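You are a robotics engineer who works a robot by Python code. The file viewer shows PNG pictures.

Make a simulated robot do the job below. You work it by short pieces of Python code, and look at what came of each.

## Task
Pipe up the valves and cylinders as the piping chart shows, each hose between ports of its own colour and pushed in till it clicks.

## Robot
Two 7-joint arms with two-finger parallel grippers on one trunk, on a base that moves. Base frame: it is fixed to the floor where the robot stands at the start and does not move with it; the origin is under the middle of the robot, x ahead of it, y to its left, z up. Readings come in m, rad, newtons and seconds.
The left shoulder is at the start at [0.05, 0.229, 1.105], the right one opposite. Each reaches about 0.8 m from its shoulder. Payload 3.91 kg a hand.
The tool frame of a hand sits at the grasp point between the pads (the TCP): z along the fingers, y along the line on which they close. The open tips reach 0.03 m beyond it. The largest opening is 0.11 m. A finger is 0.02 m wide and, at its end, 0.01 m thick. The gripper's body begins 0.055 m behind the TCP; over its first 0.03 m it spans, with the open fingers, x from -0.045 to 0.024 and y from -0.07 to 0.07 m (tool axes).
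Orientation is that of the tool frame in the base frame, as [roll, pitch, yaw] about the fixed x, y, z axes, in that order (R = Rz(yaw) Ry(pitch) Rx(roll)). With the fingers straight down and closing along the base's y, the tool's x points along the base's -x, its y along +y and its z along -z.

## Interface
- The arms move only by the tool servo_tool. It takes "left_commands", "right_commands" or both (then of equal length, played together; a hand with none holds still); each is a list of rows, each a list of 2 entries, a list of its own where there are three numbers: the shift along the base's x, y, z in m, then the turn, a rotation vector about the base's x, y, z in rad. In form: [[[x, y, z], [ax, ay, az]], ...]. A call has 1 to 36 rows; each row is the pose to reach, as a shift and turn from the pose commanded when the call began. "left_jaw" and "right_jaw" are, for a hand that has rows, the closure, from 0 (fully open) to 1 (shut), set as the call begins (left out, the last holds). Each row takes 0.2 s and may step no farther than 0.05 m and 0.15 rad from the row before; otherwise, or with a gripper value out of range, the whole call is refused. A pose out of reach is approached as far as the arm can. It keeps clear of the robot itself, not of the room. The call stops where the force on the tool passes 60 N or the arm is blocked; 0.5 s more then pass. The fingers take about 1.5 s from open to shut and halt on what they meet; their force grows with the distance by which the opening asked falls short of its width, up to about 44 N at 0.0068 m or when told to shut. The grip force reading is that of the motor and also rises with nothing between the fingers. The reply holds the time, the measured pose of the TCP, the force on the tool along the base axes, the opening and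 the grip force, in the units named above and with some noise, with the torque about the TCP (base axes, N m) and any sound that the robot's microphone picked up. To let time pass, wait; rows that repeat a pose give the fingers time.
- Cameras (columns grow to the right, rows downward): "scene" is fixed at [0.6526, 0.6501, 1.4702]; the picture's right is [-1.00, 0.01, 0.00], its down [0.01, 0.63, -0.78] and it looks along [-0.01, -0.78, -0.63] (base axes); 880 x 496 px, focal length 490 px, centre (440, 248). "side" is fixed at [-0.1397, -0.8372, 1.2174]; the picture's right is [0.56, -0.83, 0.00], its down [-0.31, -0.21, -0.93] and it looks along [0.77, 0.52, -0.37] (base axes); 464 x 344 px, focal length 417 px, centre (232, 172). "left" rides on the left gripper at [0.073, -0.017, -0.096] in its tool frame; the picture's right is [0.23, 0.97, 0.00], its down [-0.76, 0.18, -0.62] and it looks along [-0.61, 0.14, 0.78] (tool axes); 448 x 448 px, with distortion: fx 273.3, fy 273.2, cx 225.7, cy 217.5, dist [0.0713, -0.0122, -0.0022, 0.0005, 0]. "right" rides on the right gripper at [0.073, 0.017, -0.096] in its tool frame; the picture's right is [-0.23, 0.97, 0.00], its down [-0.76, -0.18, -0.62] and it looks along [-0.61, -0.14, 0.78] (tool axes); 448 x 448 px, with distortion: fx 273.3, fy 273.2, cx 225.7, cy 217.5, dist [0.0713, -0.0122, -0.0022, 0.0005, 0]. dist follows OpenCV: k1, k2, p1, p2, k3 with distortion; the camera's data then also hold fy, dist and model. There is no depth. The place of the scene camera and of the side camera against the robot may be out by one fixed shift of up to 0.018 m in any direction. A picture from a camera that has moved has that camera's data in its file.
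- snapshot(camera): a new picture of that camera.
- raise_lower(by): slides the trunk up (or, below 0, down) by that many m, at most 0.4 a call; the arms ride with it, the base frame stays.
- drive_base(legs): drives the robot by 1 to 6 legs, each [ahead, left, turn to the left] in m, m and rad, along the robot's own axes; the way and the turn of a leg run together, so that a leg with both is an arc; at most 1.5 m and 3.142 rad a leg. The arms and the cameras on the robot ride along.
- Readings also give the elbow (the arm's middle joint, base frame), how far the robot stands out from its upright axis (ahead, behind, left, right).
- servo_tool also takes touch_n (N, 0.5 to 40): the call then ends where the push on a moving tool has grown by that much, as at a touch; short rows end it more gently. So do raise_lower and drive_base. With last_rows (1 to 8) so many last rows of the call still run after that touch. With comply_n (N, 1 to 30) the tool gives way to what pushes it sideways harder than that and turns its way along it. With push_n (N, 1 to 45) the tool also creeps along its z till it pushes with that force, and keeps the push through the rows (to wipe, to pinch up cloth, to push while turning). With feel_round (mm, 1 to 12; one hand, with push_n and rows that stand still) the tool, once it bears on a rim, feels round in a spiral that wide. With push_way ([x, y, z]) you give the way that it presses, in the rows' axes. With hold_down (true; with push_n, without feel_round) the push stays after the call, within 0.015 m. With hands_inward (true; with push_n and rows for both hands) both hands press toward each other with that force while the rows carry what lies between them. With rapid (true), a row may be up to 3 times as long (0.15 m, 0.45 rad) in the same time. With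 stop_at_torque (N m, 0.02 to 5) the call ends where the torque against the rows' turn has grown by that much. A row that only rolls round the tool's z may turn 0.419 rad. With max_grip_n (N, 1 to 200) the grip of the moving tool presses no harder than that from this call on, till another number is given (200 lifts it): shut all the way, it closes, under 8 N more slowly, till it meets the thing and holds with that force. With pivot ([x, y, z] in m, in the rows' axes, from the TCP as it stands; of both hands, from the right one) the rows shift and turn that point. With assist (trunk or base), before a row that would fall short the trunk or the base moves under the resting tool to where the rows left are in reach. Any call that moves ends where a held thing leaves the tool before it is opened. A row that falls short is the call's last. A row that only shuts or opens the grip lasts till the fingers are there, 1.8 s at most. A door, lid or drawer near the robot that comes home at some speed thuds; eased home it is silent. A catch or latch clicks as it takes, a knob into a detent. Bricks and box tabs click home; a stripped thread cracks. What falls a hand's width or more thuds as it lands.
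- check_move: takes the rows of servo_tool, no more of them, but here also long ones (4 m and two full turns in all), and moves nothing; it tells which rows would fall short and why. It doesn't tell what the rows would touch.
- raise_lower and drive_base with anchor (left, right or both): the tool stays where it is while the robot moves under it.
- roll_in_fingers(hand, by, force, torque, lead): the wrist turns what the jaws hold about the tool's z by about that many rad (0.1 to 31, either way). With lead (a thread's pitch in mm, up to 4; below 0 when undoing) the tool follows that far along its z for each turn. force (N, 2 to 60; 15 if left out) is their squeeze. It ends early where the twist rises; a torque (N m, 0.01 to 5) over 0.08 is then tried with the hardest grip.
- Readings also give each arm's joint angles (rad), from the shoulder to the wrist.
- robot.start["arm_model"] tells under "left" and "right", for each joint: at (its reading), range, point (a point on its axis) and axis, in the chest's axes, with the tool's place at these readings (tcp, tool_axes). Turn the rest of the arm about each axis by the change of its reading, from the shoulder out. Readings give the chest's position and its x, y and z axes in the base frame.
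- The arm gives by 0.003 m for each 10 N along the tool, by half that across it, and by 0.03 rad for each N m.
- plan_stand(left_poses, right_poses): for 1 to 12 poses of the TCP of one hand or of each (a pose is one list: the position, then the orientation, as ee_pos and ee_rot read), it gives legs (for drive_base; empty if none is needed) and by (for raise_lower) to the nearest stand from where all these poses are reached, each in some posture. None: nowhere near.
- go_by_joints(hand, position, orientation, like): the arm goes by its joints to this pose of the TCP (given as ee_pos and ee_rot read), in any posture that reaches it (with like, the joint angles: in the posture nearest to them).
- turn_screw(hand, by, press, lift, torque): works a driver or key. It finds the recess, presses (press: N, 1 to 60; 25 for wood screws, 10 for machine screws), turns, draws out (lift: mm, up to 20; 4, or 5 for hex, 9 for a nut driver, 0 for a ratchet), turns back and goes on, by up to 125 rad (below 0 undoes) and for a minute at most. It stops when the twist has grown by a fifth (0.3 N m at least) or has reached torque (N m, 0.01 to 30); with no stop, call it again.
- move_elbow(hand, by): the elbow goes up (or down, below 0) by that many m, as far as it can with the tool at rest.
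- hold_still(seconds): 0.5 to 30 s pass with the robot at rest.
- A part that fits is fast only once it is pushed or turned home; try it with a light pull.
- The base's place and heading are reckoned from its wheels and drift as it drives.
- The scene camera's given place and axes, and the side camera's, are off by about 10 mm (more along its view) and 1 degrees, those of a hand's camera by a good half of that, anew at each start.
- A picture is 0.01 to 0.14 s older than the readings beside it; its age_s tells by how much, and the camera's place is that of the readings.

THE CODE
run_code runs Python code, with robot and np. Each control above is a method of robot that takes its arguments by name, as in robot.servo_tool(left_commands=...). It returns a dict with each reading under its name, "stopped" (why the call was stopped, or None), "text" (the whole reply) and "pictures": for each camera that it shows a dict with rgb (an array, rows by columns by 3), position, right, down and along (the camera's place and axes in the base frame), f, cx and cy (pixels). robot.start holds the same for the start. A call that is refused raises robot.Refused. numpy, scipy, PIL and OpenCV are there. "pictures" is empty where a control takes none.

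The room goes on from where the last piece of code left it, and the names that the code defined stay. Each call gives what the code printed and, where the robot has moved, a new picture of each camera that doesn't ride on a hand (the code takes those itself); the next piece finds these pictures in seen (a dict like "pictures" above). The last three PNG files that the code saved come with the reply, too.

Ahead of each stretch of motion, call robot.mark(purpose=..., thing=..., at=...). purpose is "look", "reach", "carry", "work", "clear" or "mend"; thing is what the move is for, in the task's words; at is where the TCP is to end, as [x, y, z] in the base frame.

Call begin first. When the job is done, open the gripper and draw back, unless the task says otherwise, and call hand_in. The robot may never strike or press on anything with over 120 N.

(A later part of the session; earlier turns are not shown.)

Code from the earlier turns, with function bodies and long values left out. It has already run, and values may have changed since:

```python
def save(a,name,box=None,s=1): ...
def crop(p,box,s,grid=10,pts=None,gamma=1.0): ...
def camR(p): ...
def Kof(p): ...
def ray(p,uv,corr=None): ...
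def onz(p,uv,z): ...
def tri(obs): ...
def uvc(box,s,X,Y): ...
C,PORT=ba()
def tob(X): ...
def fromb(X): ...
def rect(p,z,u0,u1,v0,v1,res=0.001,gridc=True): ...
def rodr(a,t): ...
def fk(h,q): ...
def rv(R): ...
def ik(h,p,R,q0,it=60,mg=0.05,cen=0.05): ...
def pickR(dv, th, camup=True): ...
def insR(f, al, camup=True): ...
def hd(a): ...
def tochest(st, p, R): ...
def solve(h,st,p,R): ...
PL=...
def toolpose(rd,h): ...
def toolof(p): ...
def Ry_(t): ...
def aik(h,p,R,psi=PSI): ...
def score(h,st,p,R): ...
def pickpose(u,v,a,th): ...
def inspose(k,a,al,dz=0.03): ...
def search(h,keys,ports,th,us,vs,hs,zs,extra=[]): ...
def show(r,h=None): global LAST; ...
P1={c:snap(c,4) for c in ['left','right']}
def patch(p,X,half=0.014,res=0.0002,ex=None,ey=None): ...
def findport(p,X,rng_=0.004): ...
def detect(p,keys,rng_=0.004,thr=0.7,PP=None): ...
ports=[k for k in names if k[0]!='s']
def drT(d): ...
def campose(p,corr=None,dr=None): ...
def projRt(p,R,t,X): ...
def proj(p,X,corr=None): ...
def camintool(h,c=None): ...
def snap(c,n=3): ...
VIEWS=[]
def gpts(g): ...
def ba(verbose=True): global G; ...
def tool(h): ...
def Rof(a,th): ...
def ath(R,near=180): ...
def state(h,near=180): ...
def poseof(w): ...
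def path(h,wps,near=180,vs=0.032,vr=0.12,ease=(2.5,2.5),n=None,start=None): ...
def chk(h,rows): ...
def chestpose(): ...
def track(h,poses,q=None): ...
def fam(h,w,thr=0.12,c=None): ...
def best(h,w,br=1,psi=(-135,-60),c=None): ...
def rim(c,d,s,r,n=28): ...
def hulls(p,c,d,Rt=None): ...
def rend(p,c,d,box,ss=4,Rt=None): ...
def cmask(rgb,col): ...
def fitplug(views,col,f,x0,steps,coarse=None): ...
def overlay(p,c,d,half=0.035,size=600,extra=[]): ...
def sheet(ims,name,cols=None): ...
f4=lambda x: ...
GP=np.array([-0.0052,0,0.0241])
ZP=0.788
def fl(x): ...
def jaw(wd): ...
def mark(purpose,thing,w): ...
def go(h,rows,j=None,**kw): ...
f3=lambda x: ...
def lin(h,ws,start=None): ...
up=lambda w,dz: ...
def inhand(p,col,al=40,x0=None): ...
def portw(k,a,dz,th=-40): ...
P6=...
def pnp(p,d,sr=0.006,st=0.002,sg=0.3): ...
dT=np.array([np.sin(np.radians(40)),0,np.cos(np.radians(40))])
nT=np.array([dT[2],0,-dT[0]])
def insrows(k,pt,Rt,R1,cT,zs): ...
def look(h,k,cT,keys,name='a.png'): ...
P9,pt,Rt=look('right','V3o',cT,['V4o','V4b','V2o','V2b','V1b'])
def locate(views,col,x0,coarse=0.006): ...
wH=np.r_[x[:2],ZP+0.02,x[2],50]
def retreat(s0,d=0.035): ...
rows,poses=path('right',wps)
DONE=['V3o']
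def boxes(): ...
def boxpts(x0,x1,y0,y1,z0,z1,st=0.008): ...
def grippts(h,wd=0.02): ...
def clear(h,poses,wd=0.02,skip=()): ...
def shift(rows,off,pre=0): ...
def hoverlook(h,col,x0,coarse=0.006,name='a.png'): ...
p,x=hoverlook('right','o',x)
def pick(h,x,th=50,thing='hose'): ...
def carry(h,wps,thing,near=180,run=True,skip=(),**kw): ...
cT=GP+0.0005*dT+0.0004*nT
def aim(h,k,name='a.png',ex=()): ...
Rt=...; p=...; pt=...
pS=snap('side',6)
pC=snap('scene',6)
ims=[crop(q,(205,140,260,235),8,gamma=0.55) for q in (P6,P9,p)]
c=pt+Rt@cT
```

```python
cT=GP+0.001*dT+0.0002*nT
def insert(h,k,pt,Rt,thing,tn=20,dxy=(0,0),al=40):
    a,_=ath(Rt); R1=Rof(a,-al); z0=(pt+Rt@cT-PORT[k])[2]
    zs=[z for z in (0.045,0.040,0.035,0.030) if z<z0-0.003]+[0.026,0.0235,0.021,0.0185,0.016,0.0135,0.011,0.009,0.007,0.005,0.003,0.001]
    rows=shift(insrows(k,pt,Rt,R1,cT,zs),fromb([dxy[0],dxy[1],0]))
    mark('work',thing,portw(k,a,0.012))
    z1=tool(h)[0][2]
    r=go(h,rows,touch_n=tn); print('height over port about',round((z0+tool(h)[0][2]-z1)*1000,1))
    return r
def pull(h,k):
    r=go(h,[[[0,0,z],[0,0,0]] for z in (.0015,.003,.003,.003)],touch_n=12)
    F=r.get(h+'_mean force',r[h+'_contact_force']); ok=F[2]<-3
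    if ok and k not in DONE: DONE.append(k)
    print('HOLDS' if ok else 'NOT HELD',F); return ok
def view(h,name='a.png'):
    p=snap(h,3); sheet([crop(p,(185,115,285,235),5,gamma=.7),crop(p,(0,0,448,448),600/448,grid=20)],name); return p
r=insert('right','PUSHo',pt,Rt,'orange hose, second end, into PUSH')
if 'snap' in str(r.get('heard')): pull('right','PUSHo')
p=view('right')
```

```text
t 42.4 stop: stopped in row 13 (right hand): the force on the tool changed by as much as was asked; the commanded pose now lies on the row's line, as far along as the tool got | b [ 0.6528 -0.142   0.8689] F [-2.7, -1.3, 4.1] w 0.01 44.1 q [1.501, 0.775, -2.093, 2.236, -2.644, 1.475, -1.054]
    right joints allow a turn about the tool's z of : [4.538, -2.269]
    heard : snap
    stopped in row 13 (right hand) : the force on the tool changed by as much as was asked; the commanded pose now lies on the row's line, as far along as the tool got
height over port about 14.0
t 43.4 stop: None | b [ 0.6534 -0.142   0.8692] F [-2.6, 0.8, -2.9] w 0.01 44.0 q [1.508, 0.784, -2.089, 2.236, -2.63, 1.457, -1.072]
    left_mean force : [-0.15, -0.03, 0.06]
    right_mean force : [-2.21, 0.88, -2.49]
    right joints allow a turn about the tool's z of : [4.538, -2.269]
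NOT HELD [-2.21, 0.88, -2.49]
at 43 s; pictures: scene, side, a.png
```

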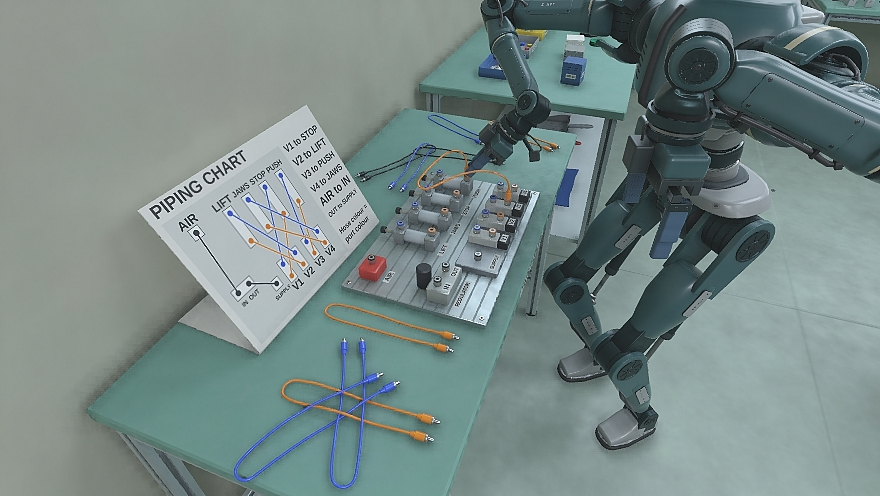

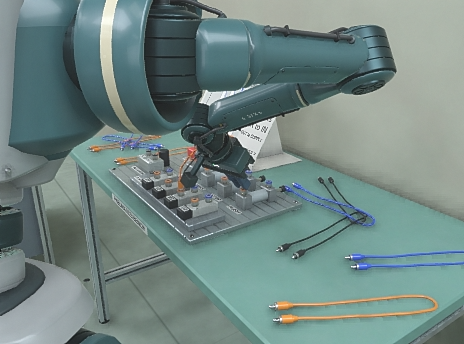

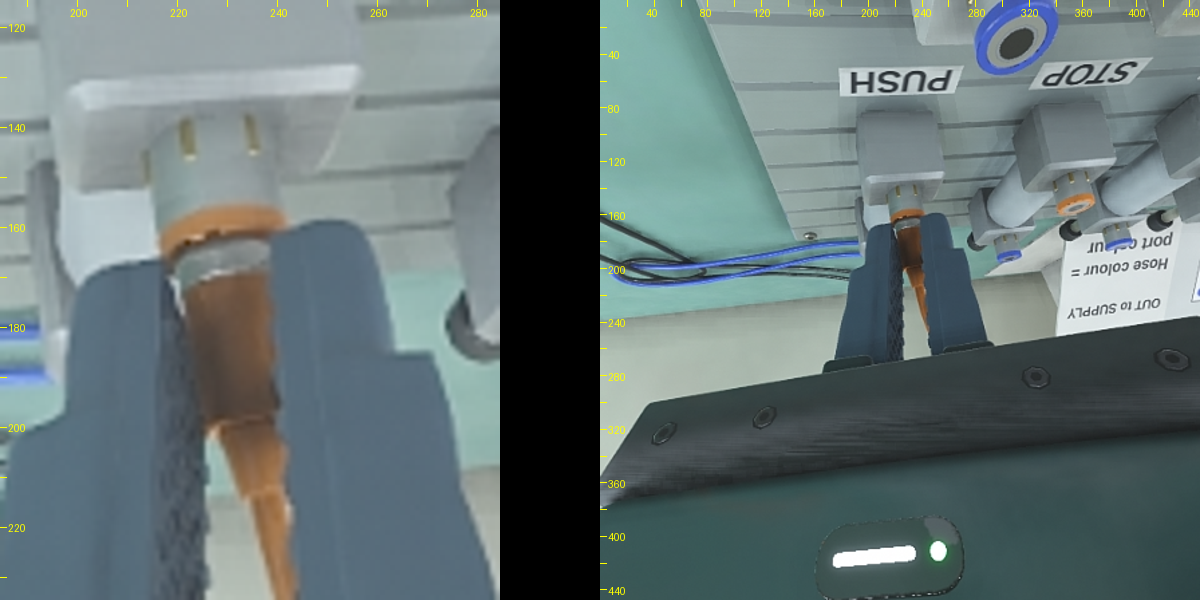

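```python
r=go('right',[[[0,0,z],[0,0,0]] for z in (.002,.002,.002)],touch_n=12)
def pull(h,k,dz=None):
    F0=LAST[h+'_contact_force'][2]; dz=dz or float(np.clip((F0+7)*0.00042,0.003,0.007))
    r=go(h,[[[0,0,z],[0,0,0]] for z in (dz/2,dz,dz,dz)],touch_n=25)
    F=r.get(h+'_mean force',r[h+'_contact_force']); ok=F[2]<-4
    if ok and k not in DONE: DONE.append(k)
    print('HOLDS' if ok else 'NOT HELD',F); return ok
pS=snap('side',4); pC=snap('scene',4)
# B3 and the black hoses from the earlier high view
for nm,col,x0 in [('B3a','b',(0.831,-0.108,90)),('B3b','b',(0.864,-0.108,90)),('K2a','k',(0.94,-0.12,56)),('K2b','k',(0.963,-0.135,56)),('K1a','k',(0.644,-0.314,180)),('K1b','k',(0.652,-0.345,180)),('B4a','b',(0.73,-0.413,151)),('B4b','b',(0.716,-0.44,151))]:
    print(nm,end=' '); PL[nm]=locate([P1['right']],col,x0,0.009)
rect(P1['right'],ZP,0.6,1.02,-0.56,0.0,0.0005).save('a.png')
```

```text
t 44.1 stop: None | b [ 0.6552 -0.1432  0.869 ] F [-2.1, 2.5, -10.1] w 0.01 43.9 q [1.511, 0.787, -2.087, 2.238, -2.62, 1.452, -1.079]
    left_mean force : [0.14, -0.13, 0.06]
    right_mean force : [-1.86, 1.94, -8.69]
    right joints allow a turn about the tool's z of : [4.538, -2.269]
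B3a plug [ 0.8314 -0.1076 91.4299] 1.12
B3b plug [ 0.8638 -0.1078 88.8943] 1.08
K2a plug [ 0.9429 -0.1135 58.3652] -0.28
K2b plug [ 0.9653 -0.1276 47.4306] -0.12
K1a plug [  0.6436  -0.3112 181.7387] 0.06
K1b plug [  0.6517  -0.3442 186.6998] -0.16
B4a plug [  0.7308  -0.4118 152.2307] 1.44
B4b plug [  0.717   -0.4379 152.2282] 1.66
at 44 s; pictures: scene, side, a.png
```

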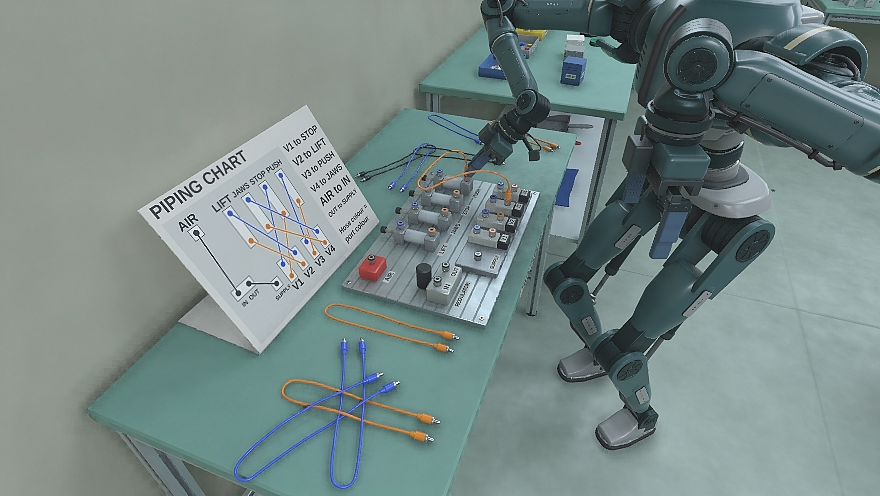

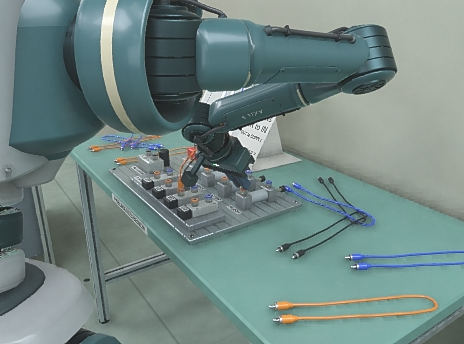

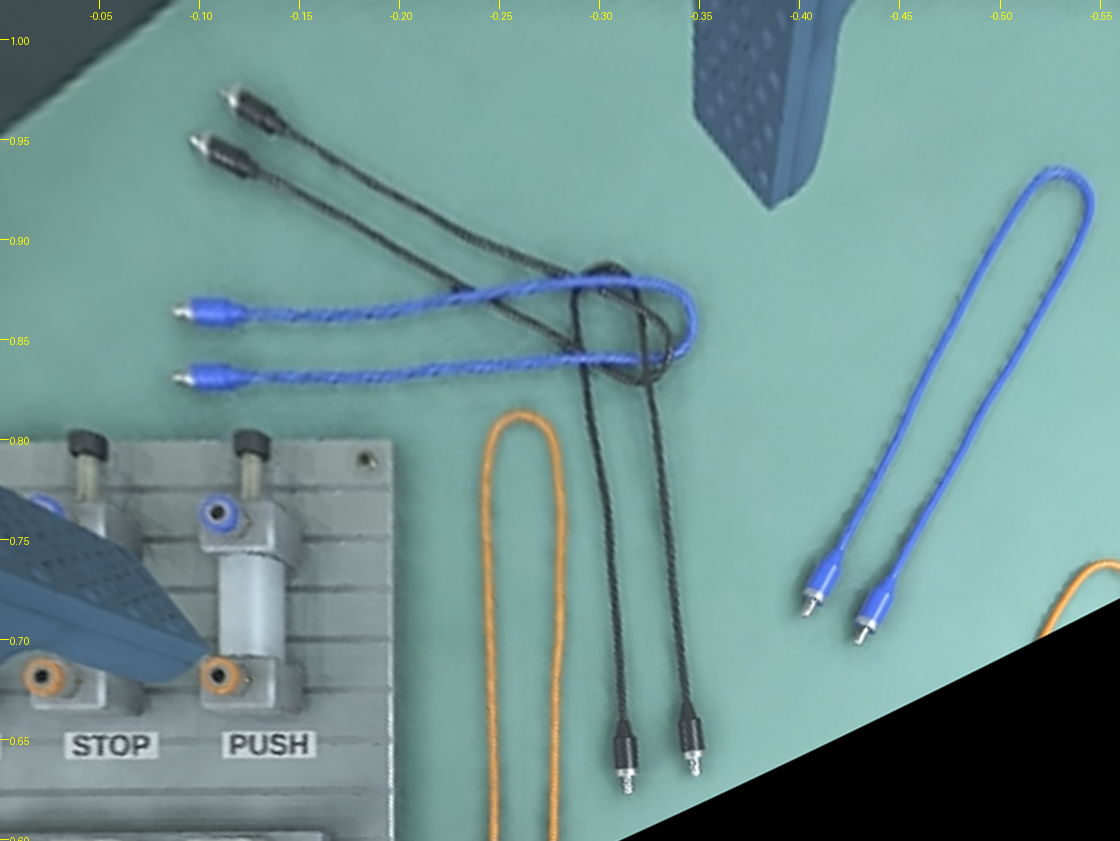

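```python
DONE.append('PUSHo')
def cmask(rgb,col):
    r,g,b=[rgb[...,i].astype(np.float32) for i in range(3)]; s=r+g+b+30
    if col=='o': return np.clip(((r-b)/s+0.03)/0.22,0,1)
    if col=='b': return np.clip(((b-g)/s-0.055)/0.12,0,1)
    gr=(g>r+12)&(g>b-5); m=np.median(g[gr]) if gr.any() else 170
    return np.clip((0.80*m-g)/(0.25*m),0,1)*np.clip((0.075-(b-r)/s)/0.03,0,1)
for nm,x0 in [('K2a',(0.9425,-0.114,56)),('K2b',(0.965,-0.129,56)),('K1a',(0.644,-0.312,183)),('K1b',(0.652,-0.345,186))]:
    print(nm,end=' '); PL[nm]=locate([P1['right']],'k',x0,0.003)
def relief(h):
    F=np.array(LAST.get(h+'_mean force',LAST[h+'_contact_force'])); return F*0.00035
def reach(h,x,vias,thing,th=50,near=200,wd=0.02,run=True,hz=0.02,back=0.035,skip=(),**kw):
    s0=state(h,near); wH=np.r_[x[:2],ZP+hz,x[2],th]
    wps=[retreat(s0,back)]+list(vias)+[up(wH,0.035)-[0,0,0,0,6],wH]
    rows,poses=path(h,wps,near=near,**kw); rows=shift(rows,relief(h),2); t=chk(h,rows)
    cl=clear(h,poses[2:],wd,skip); cp=clear(h,[poseof(np.r_[x[:2],ZP,x[2],th])],wd)
    print(len(rows),t,'\npath',cl,'\npick',cp)
    if run and t.startswith('every') and min(v[0] for v in list(cl.values())+list(cp.values()))>3:
        mark('reach',thing,wH); r=go(h,rows,jaw(wd)); return not r['stopped']
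    return False
x=PL['B3a']
if reach('right',x,[[0.69,-0.22,0.925,165,-5]],'blue hose, first end'):
    p,x=hoverlook('right','b',x)
```

```text
K2a plug [ 0.9423 -0.114  59.7383] 0.04
K2b plug [ 0.965  -0.1271 54.2911] 0.18
K1a plug [  0.6436  -0.3111 181.9529] 0.57
K1b plug [  0.6517  -0.3441 186.455 ] 0.35
27 every row is in reach 
path {'body': (33.4, 'board', 22), 'cam': (95.5, 'V4', 0), 'wrist': (79.0, 'board', 22), 'fing': (4.5, 'PUSHrod', 22)} 
pick {'body': (13.4, 'board', 0), 'cam': (99.1, 'PUSHrod', 0), 'wrist': (61.6, 'board', 0), 'fing': (4.0, 'PUSHrod', 0)}
t 50.0 stop: None | b [ 0.8311 -0.1235  0.8287] F [0.0, 0.3, -0.3] w 0.0203 0.0 q [1.068, 0.984, -1.484, 1.26, -0.85, 0.618, -1.232]
    right joints allow a turn about the tool's z of : [5.061, -1.92]
plug [ 0.8307 -0.1055 90.6737] 1.01
hand [ 0.8281 -0.1057  0.81   91.506  49.1903]
at 50 s; pictures: scene, side, a.png
```

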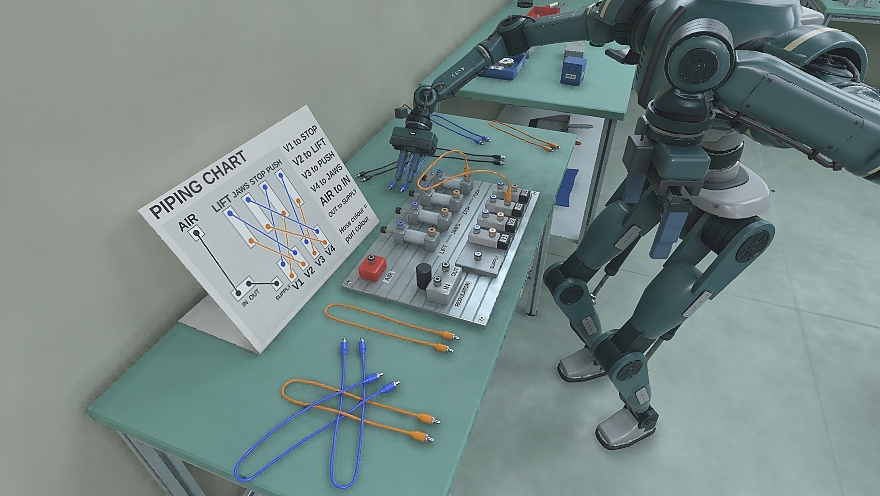

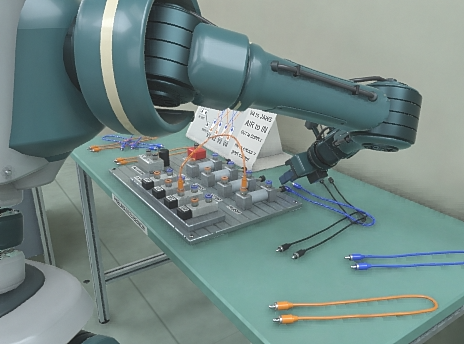

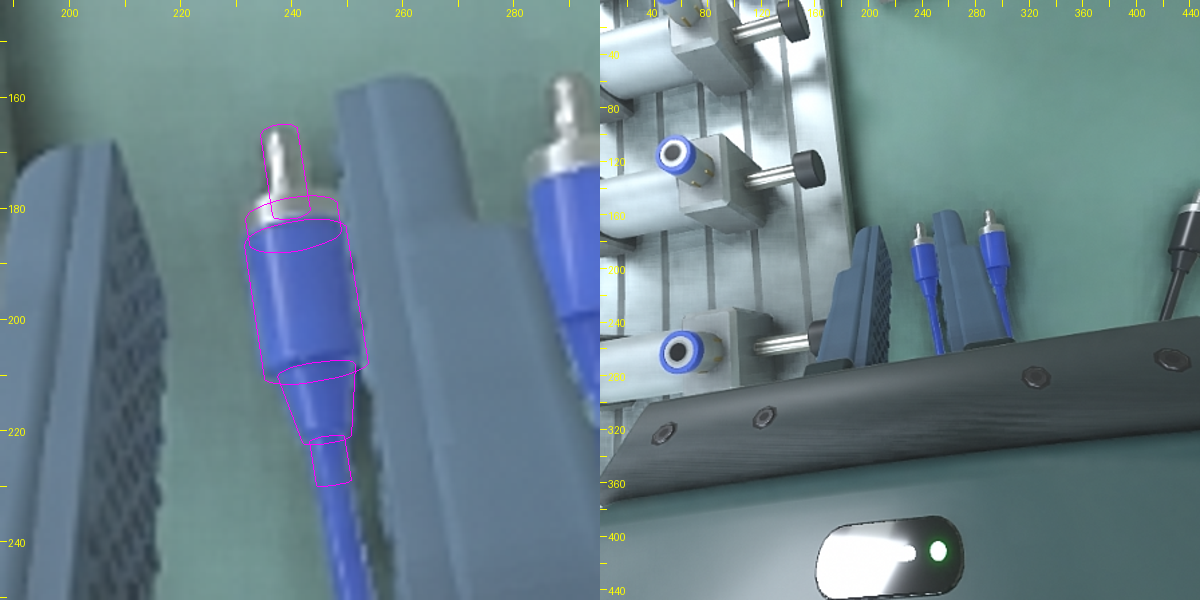

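```python
e=tob(onz(p,(824-600,170)and((824-600)*448/600,170*448/600),0.812)); print('rod end',e)
d=detect(p,['PUSHb','STOPb'],0.006,0.85); print(d)
VIEWS.append((p,{k:v[0] for k,v in d.items()},0.4))
if x[0]-0.026-e[0]>0.002 and pick('right',x):
    wT=portw('PUSHb',228,0.036); s=state('right',x[2])
    if carry('right',[s+[0.002,0,0.045,0,-5],[0.80,-0.135,0.90,160,0],up(wT,0.016)+[0.003,0,0,-6,0],wT],'blue hose, first end, to PUSH',near=x[2]):
        p,pt,Rt,d=aim('right','PUSHb')
```

```text
rod end [ 0.7939 -0.0615  0.812 ]
{'PUSHb': (array([ 57.9292, 262.2351]), np.float32(0.94681543), array([-0.0002,  0.0018,  0.    ])), 'STOPb': (array([ 53.768 , 113.7313]), np.float32(0.9370829), array([0.   , 0.001, 0.   ]))}
t 52.6 stop: stopped in row 10 (right hand): the force on the tool changed by as much as was asked; the commanded pose now lies on the row's line, as far along as the tool got | b [ 0.8324 -0.1254  0.8068] F [-0.6, -0.4, 1.1] w 0.0203 0.0 q [0.995, 0.951, -1.436, 1.201, -0.806, 0.6, -1.319]
    right joints allow a turn about the tool's z of : [5.061, -1.745]
    stopped in row 10 (right hand) : the force on the tool changed by as much as was asked; the commanded pose now lies on the row's line, as far along as the tool got
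at [ 0.8319 -0.107   0.7871 90.7106 50.1629]
t 53.6 stop: None | b [ 0.8324 -0.1254  0.8068] F [-0.5, -0.3, 0.3] w 0.0102 44.1 q [0.995, 0.951, -1.436, 1.201, -0.806, 0.6, -1.319]
    left_mean force : [-0.06, -0.22, 0.24]
    right_mean force : [0.5, 0.03, 0.13]
    right joints allow a turn about the tool's z of : [5.061, -1.745]
28 every row is in reach {'body': (52.5, 'PUSHoplug', 25), 'cam': (86.3, 'PUSHoplug', 21), 'wrist': (102.7, 'PUSHoplug', 25), 'fing': (24.6, 'PUSHb', 25)}
t 59.6 stop: None | b [ 0.7324 -0.1533  0.8898] F [-0.1, 0.1, -1.6] w 0.0102 44.5 q [1.602, 1.147, -2.075, 2.115, -2.559, 0.799, -1.864]
    right joints allow a turn about the tool's z of : [5.236, -1.396]
['PUSHb', 'STOPb', 'STOPo'] rms 0.04 shift [-0.7319 -0.2519  0.6805] sd [0.5436 0.2821 0.3513] 
plug-port mm [ 1.7376 -1.5314 34.1135] [228.  -40.3]
at 60 s; pictures: scene, side, a.png
```

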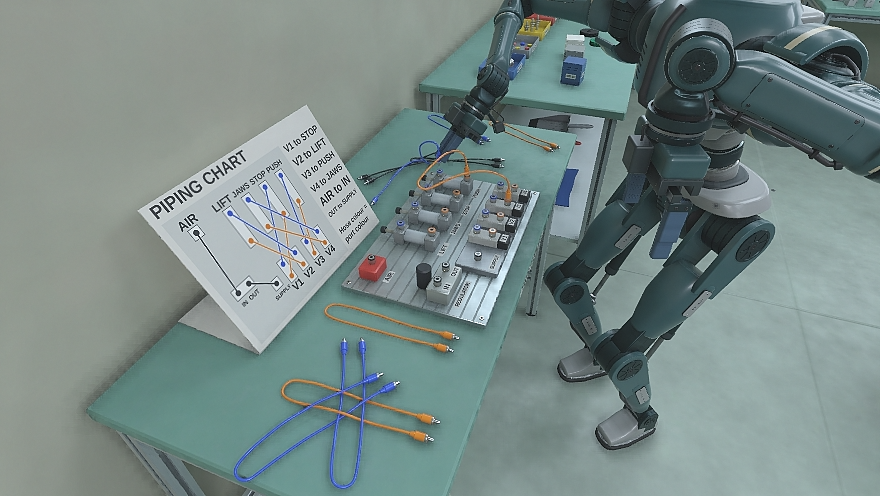

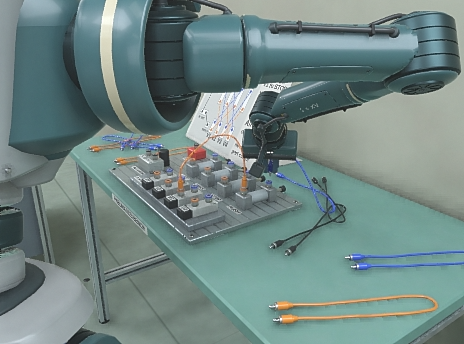

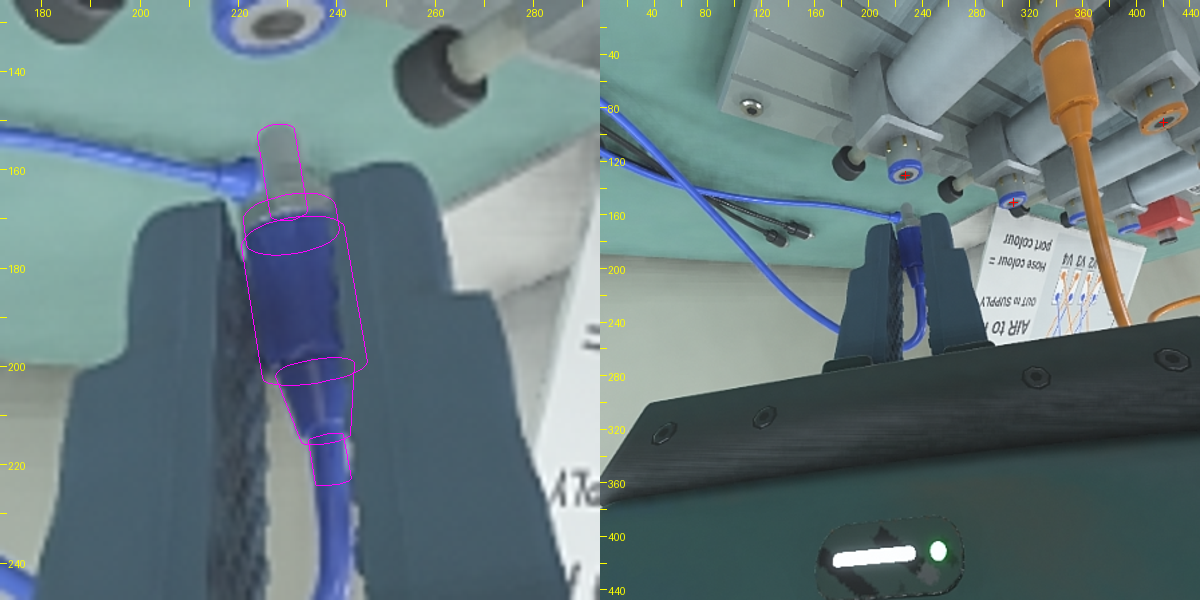

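```python
pS=snap('side',5); pC=snap('scene',5)
crop(pC,(345,105,525,225),7.5).save('a.png')
crop(pS,(240,140,380,270),8).save('b.png')
crop(p,(0,40,260,290),4.5,gamma=.8).save('c.png')
```

```text
at 60 s; pictures: a.png, b.png, c.png
```

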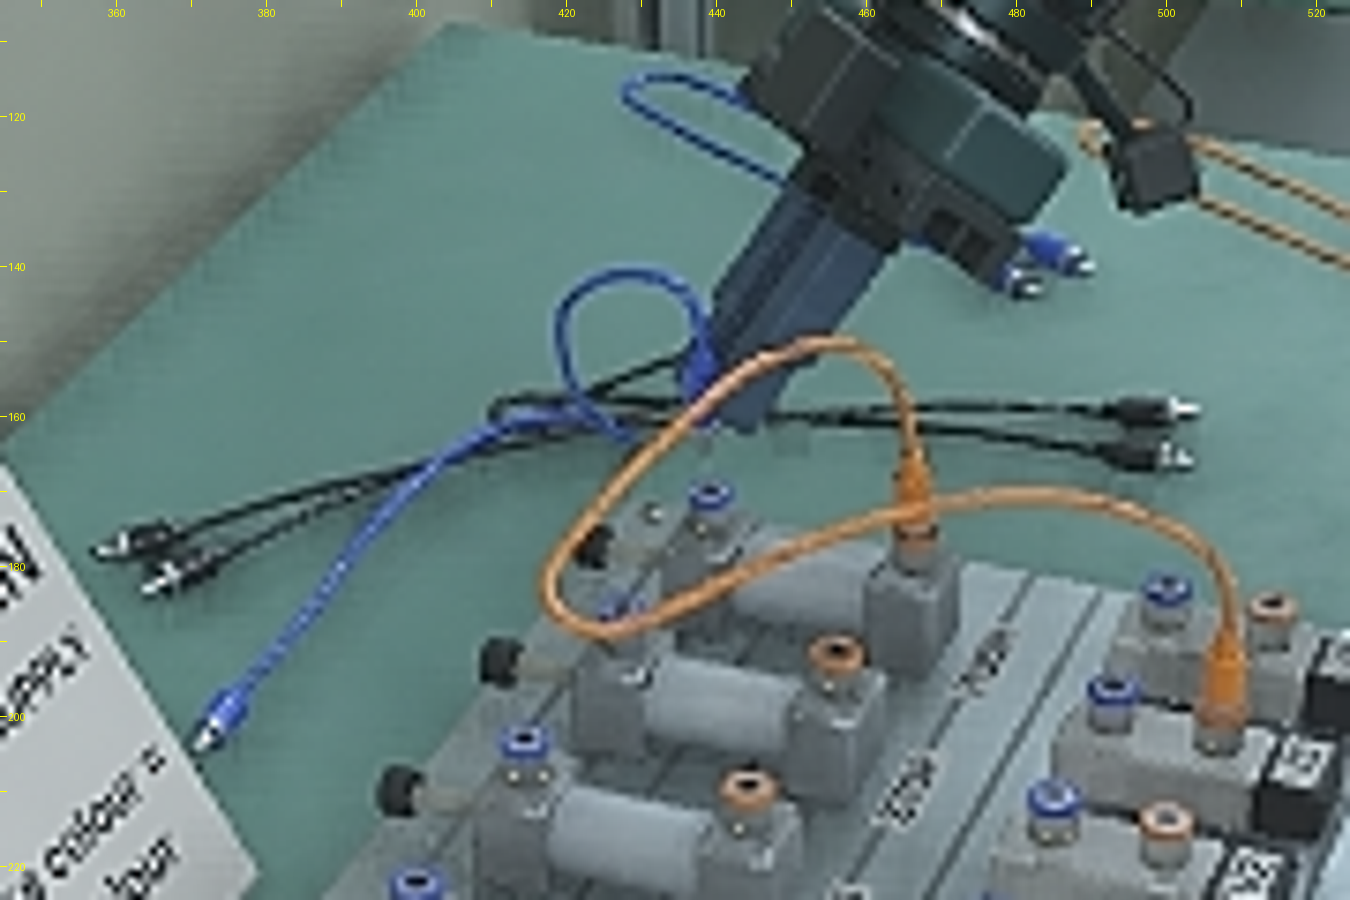

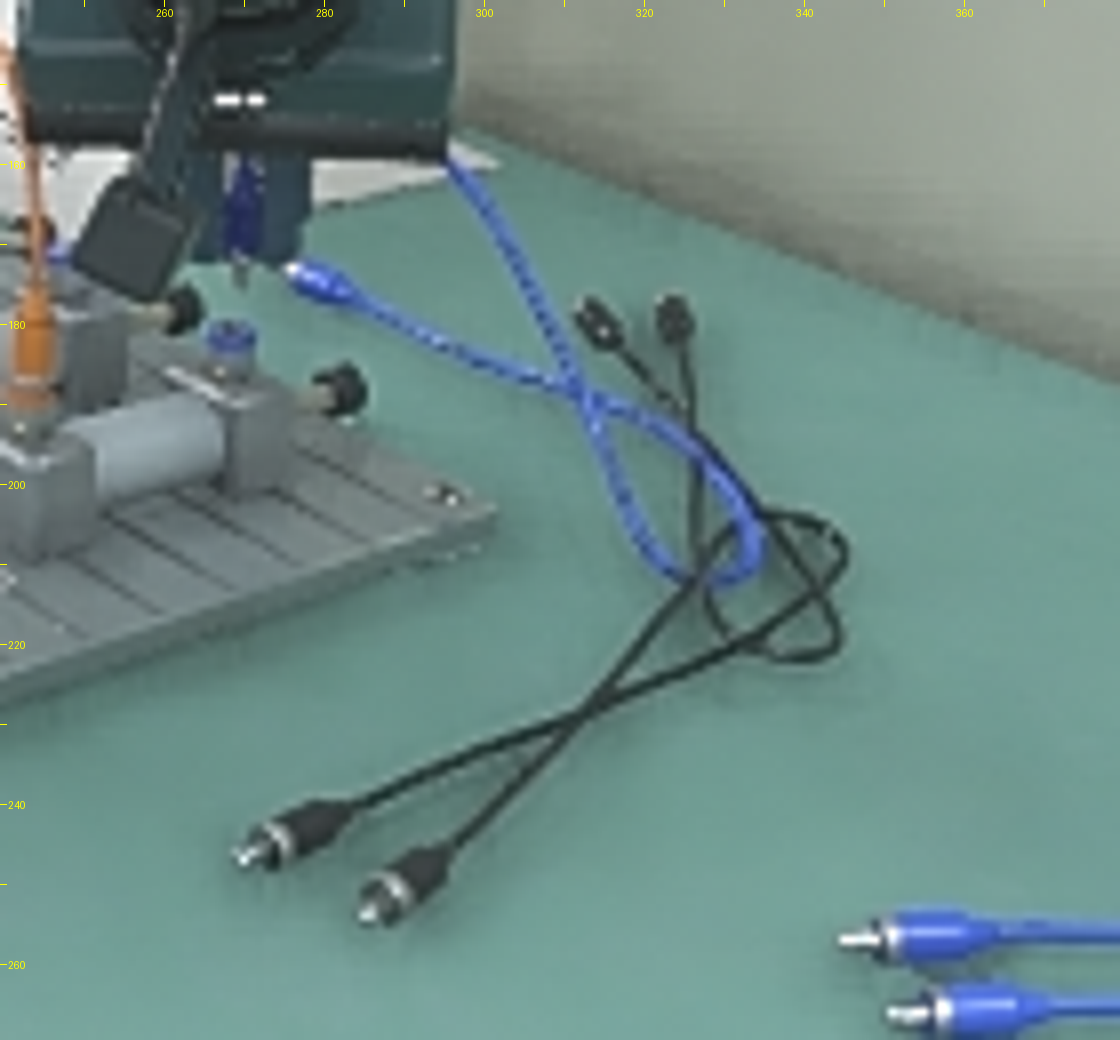

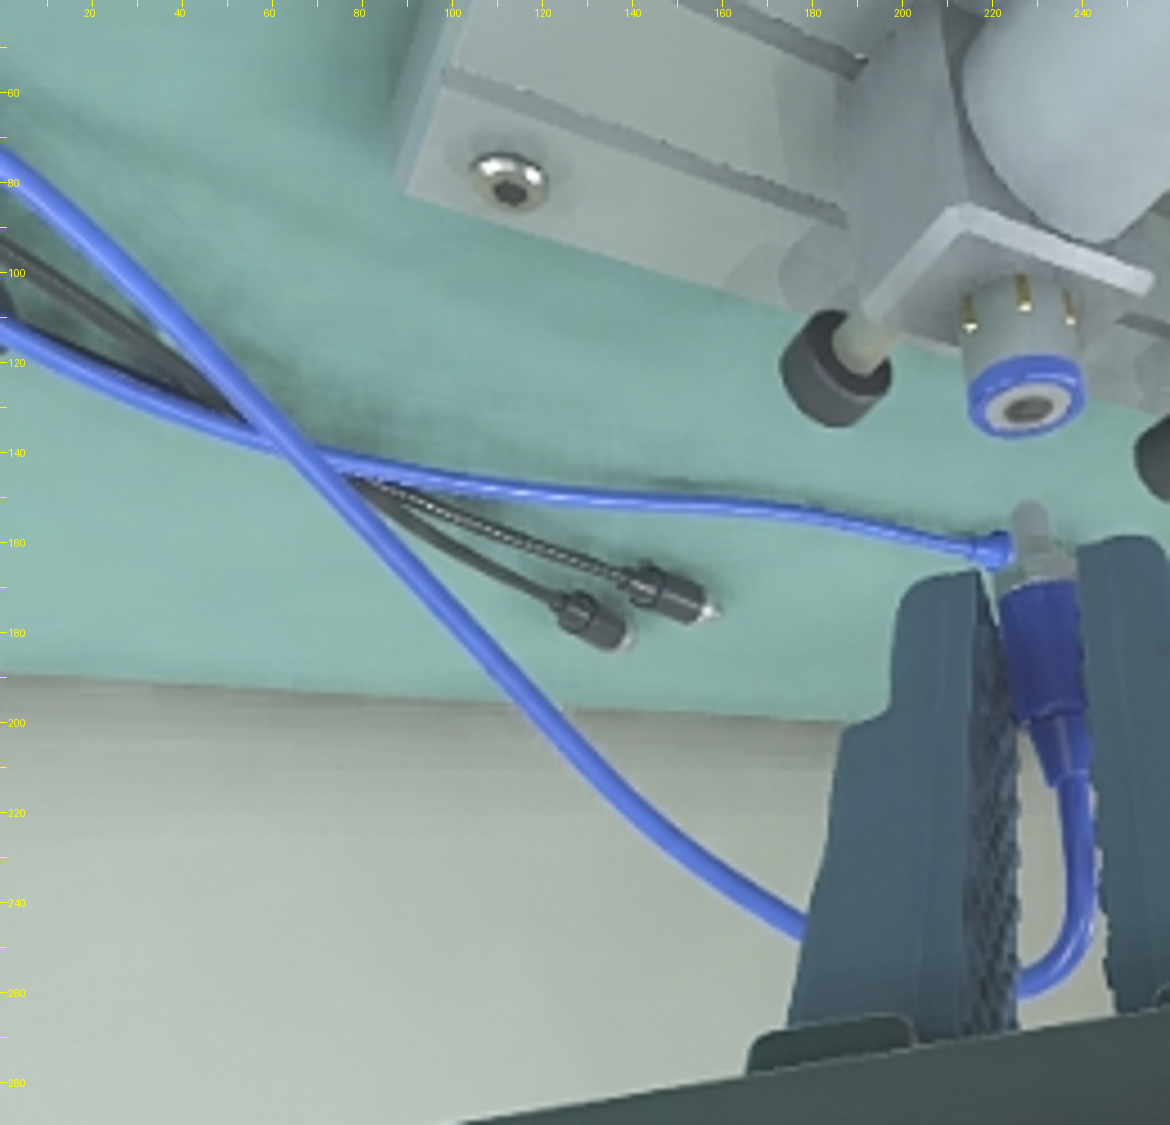

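```python
print('hook',tob(onz(pS,(327,212),0.786)),'B',tob(onz(pS,(279,174.5),ZP)))
w1=[0.725,-0.19,1.04,165,25]; w2=[0.64,-0.19,1.22,160,60]
print(best('right',w1),best('right',w2))
s=state('right',220)
rows,poses=path('right',[s+[0,-0.005,0.04,-5,5],w1],near=220,vs=0.022,vr=0.1); print(len(rows),chk('right',rows),clear('right',poses,0.012))
rows2,poses2=path('right',[s+[0,-0.005,0.04,-5,5],w1,w2],near=220); print(len(rows2),chk('right',rows2))
rect(pS,0.786,0.6,1.02,-0.45,0.05,0.0005).save('a.png')
```

```text
hook [ 0.8223 -0.2539  0.786 ] B [ 0.8765 -0.0223  0.788 ]
(np.float64(0.42798816997366806), array([ 2.0937,  0.9616, -2.1002,  1.5226, -0.847 ,  1.5791, -1.7558])) (np.float64(0.21601760467451125), array([ 2.4303,  0.9415, -2.3116,  1.4488, -0.0644,  1.7911, -1.6225]))
19 every row is in reach {'body': (57.4, 'PUSHoplug', 0), 'cam': (89.6, 'PUSHoplug', 0), 'wrist': (106.6, 'PUSHoplug', 0), 'fing': (29.3, 'PUSHb', 0)}
23 every row is in reach
at 60 s; pictures: scene, side, a.png
```

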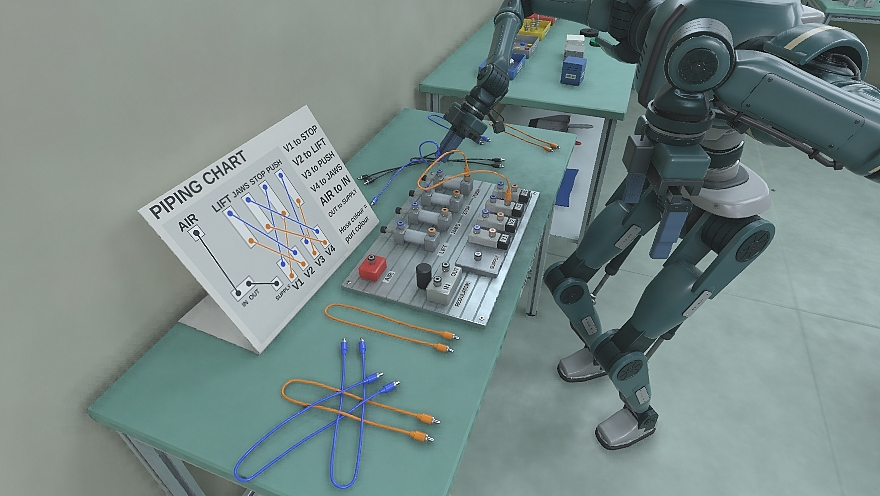

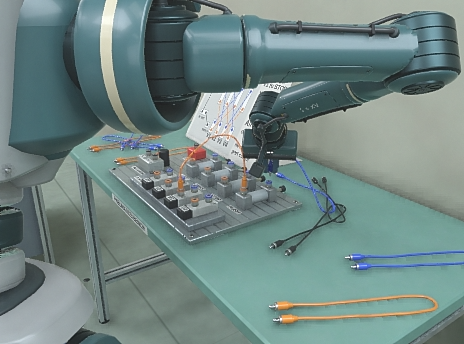

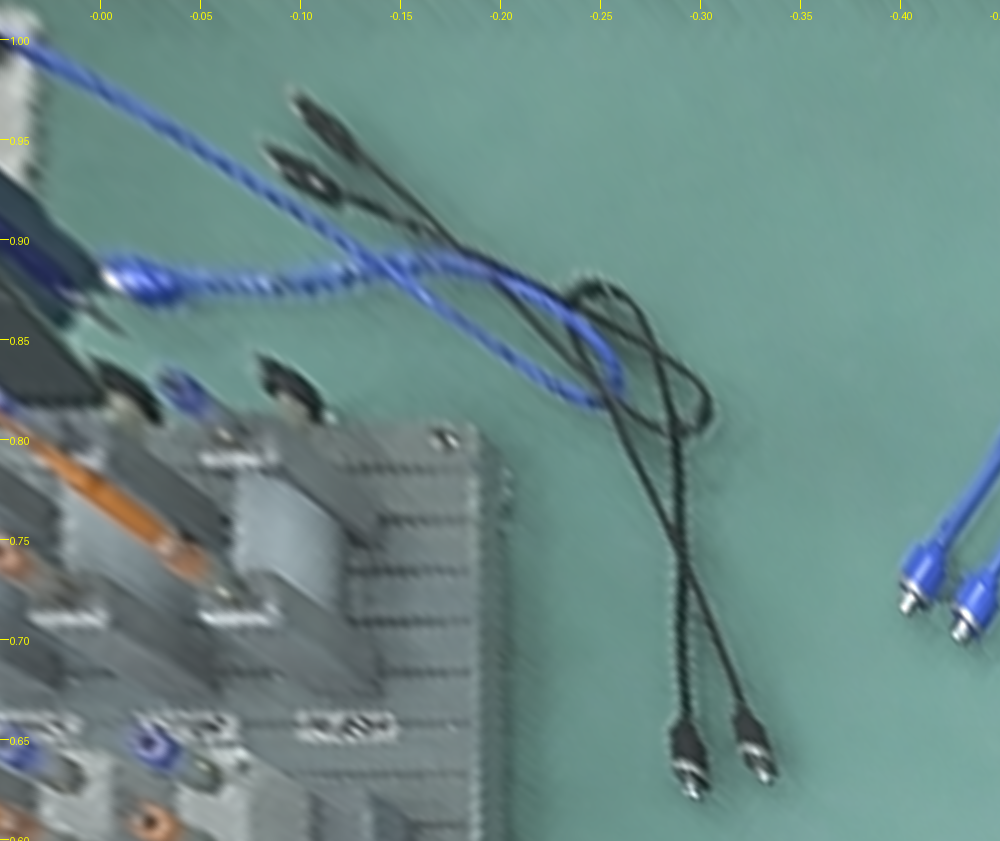

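```python
mark('work','blue hose, drawn out from under the black hoses',w1)
r=go('right',rows)
def both(n=4,sb=(220,60,400,290),cb=(340,40,540,230),name='a.png'):
    global pS,pC
    pS=snap('side',n); pC=snap('scene',n)
    sheet([crop(pS,sb,900/(sb[3]-sb[1])),crop(pC,cb,900/(cb[3]-cb[1]))],name)
both()
```

```text
t 63.8 stop: None | b [ 0.7294 -0.1924  1.066 ] F [-0.1, 0.8, -0.5] w 0.0102 44.5 q [1.941, 1.0, -1.864, 1.524, -0.941, 1.662, -1.696]
    right joints allow a turn about the tool's z of : [4.887, -1.396]
at 64 s; pictures: scene, side, a.png
```

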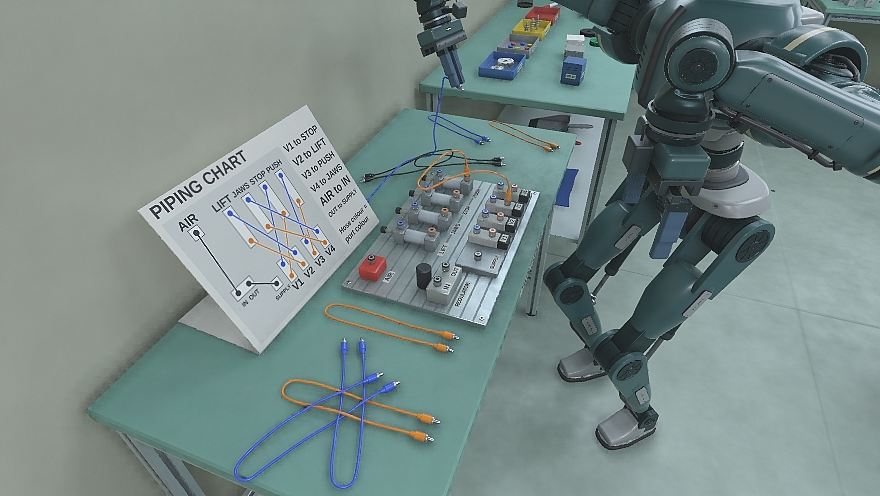

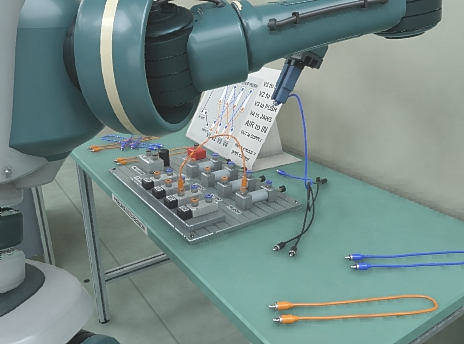

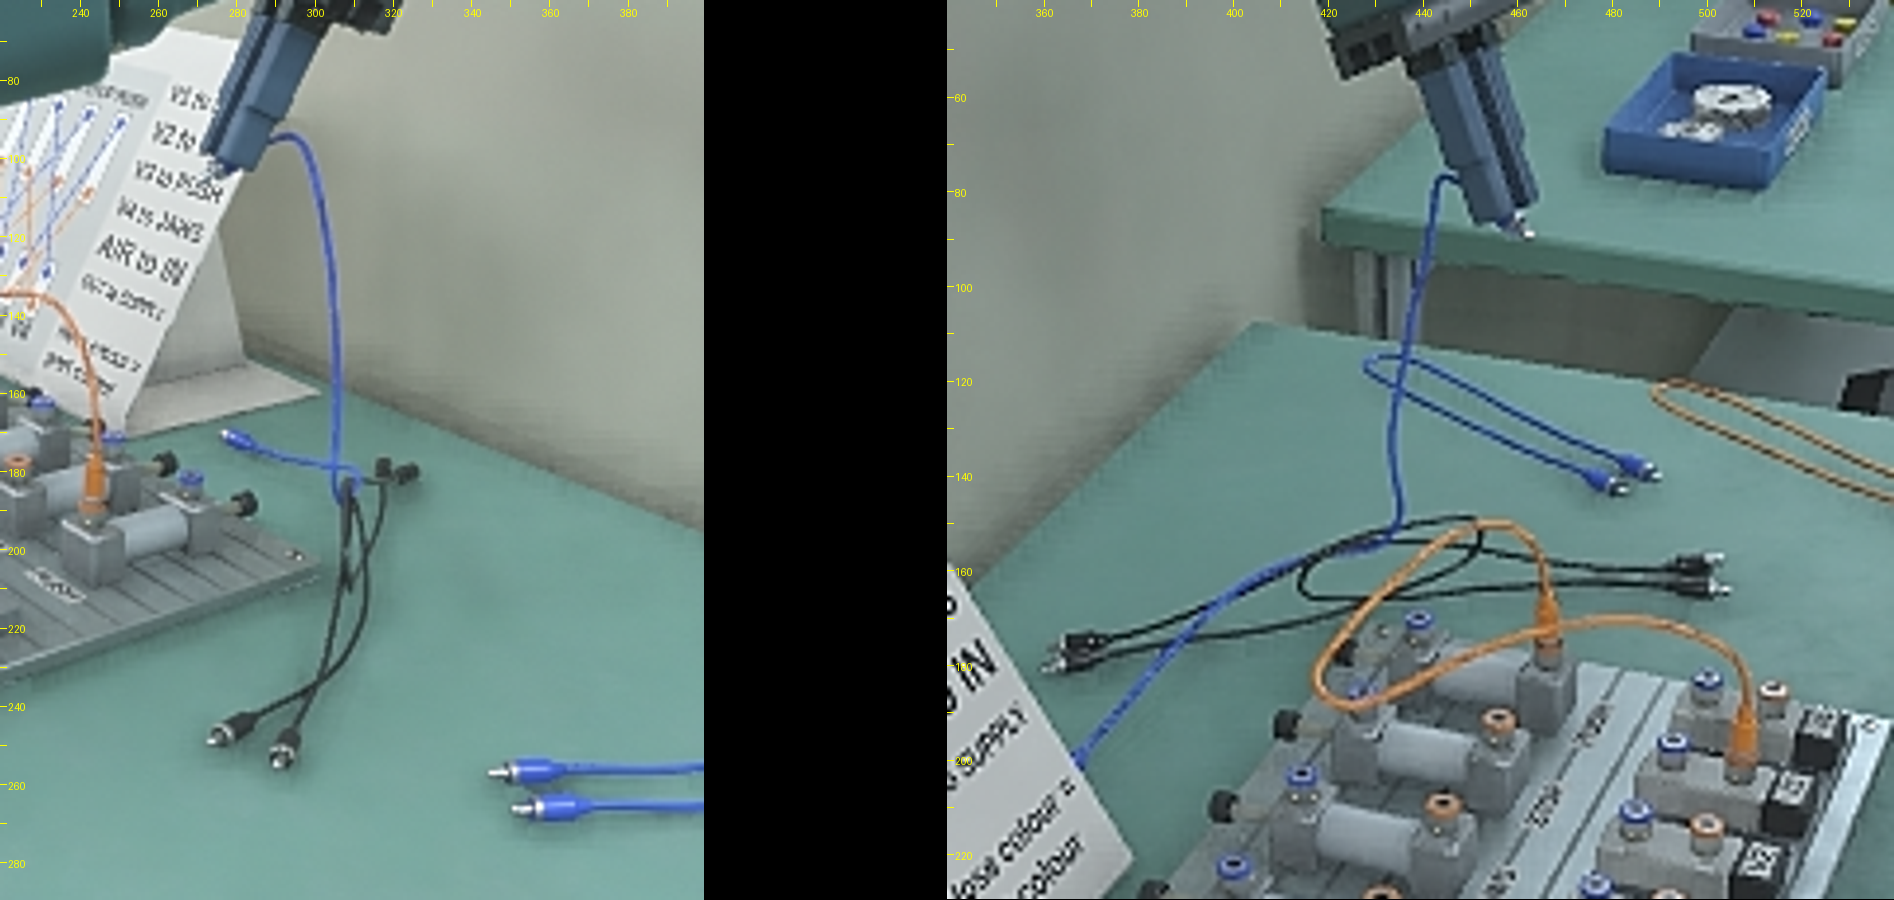

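```python
print(tob(tri([(pS,(308,187)),(pC,(431,154))])))
p=snap('right',5)
crop(p,(0,60,448,310),3.2,grid=20).save('a.png')
pS=snap('side',10); pC=snap('scene',10)
sheet([crop(pS,(265,160,345,265),9,gamma=.8),crop(pC,(355,135,470,205),9,gamma=.8)],'b.png')
```

```text
[ 0.7976 -0.2127  0.8375]
at 64 s; pictures: a.png
```

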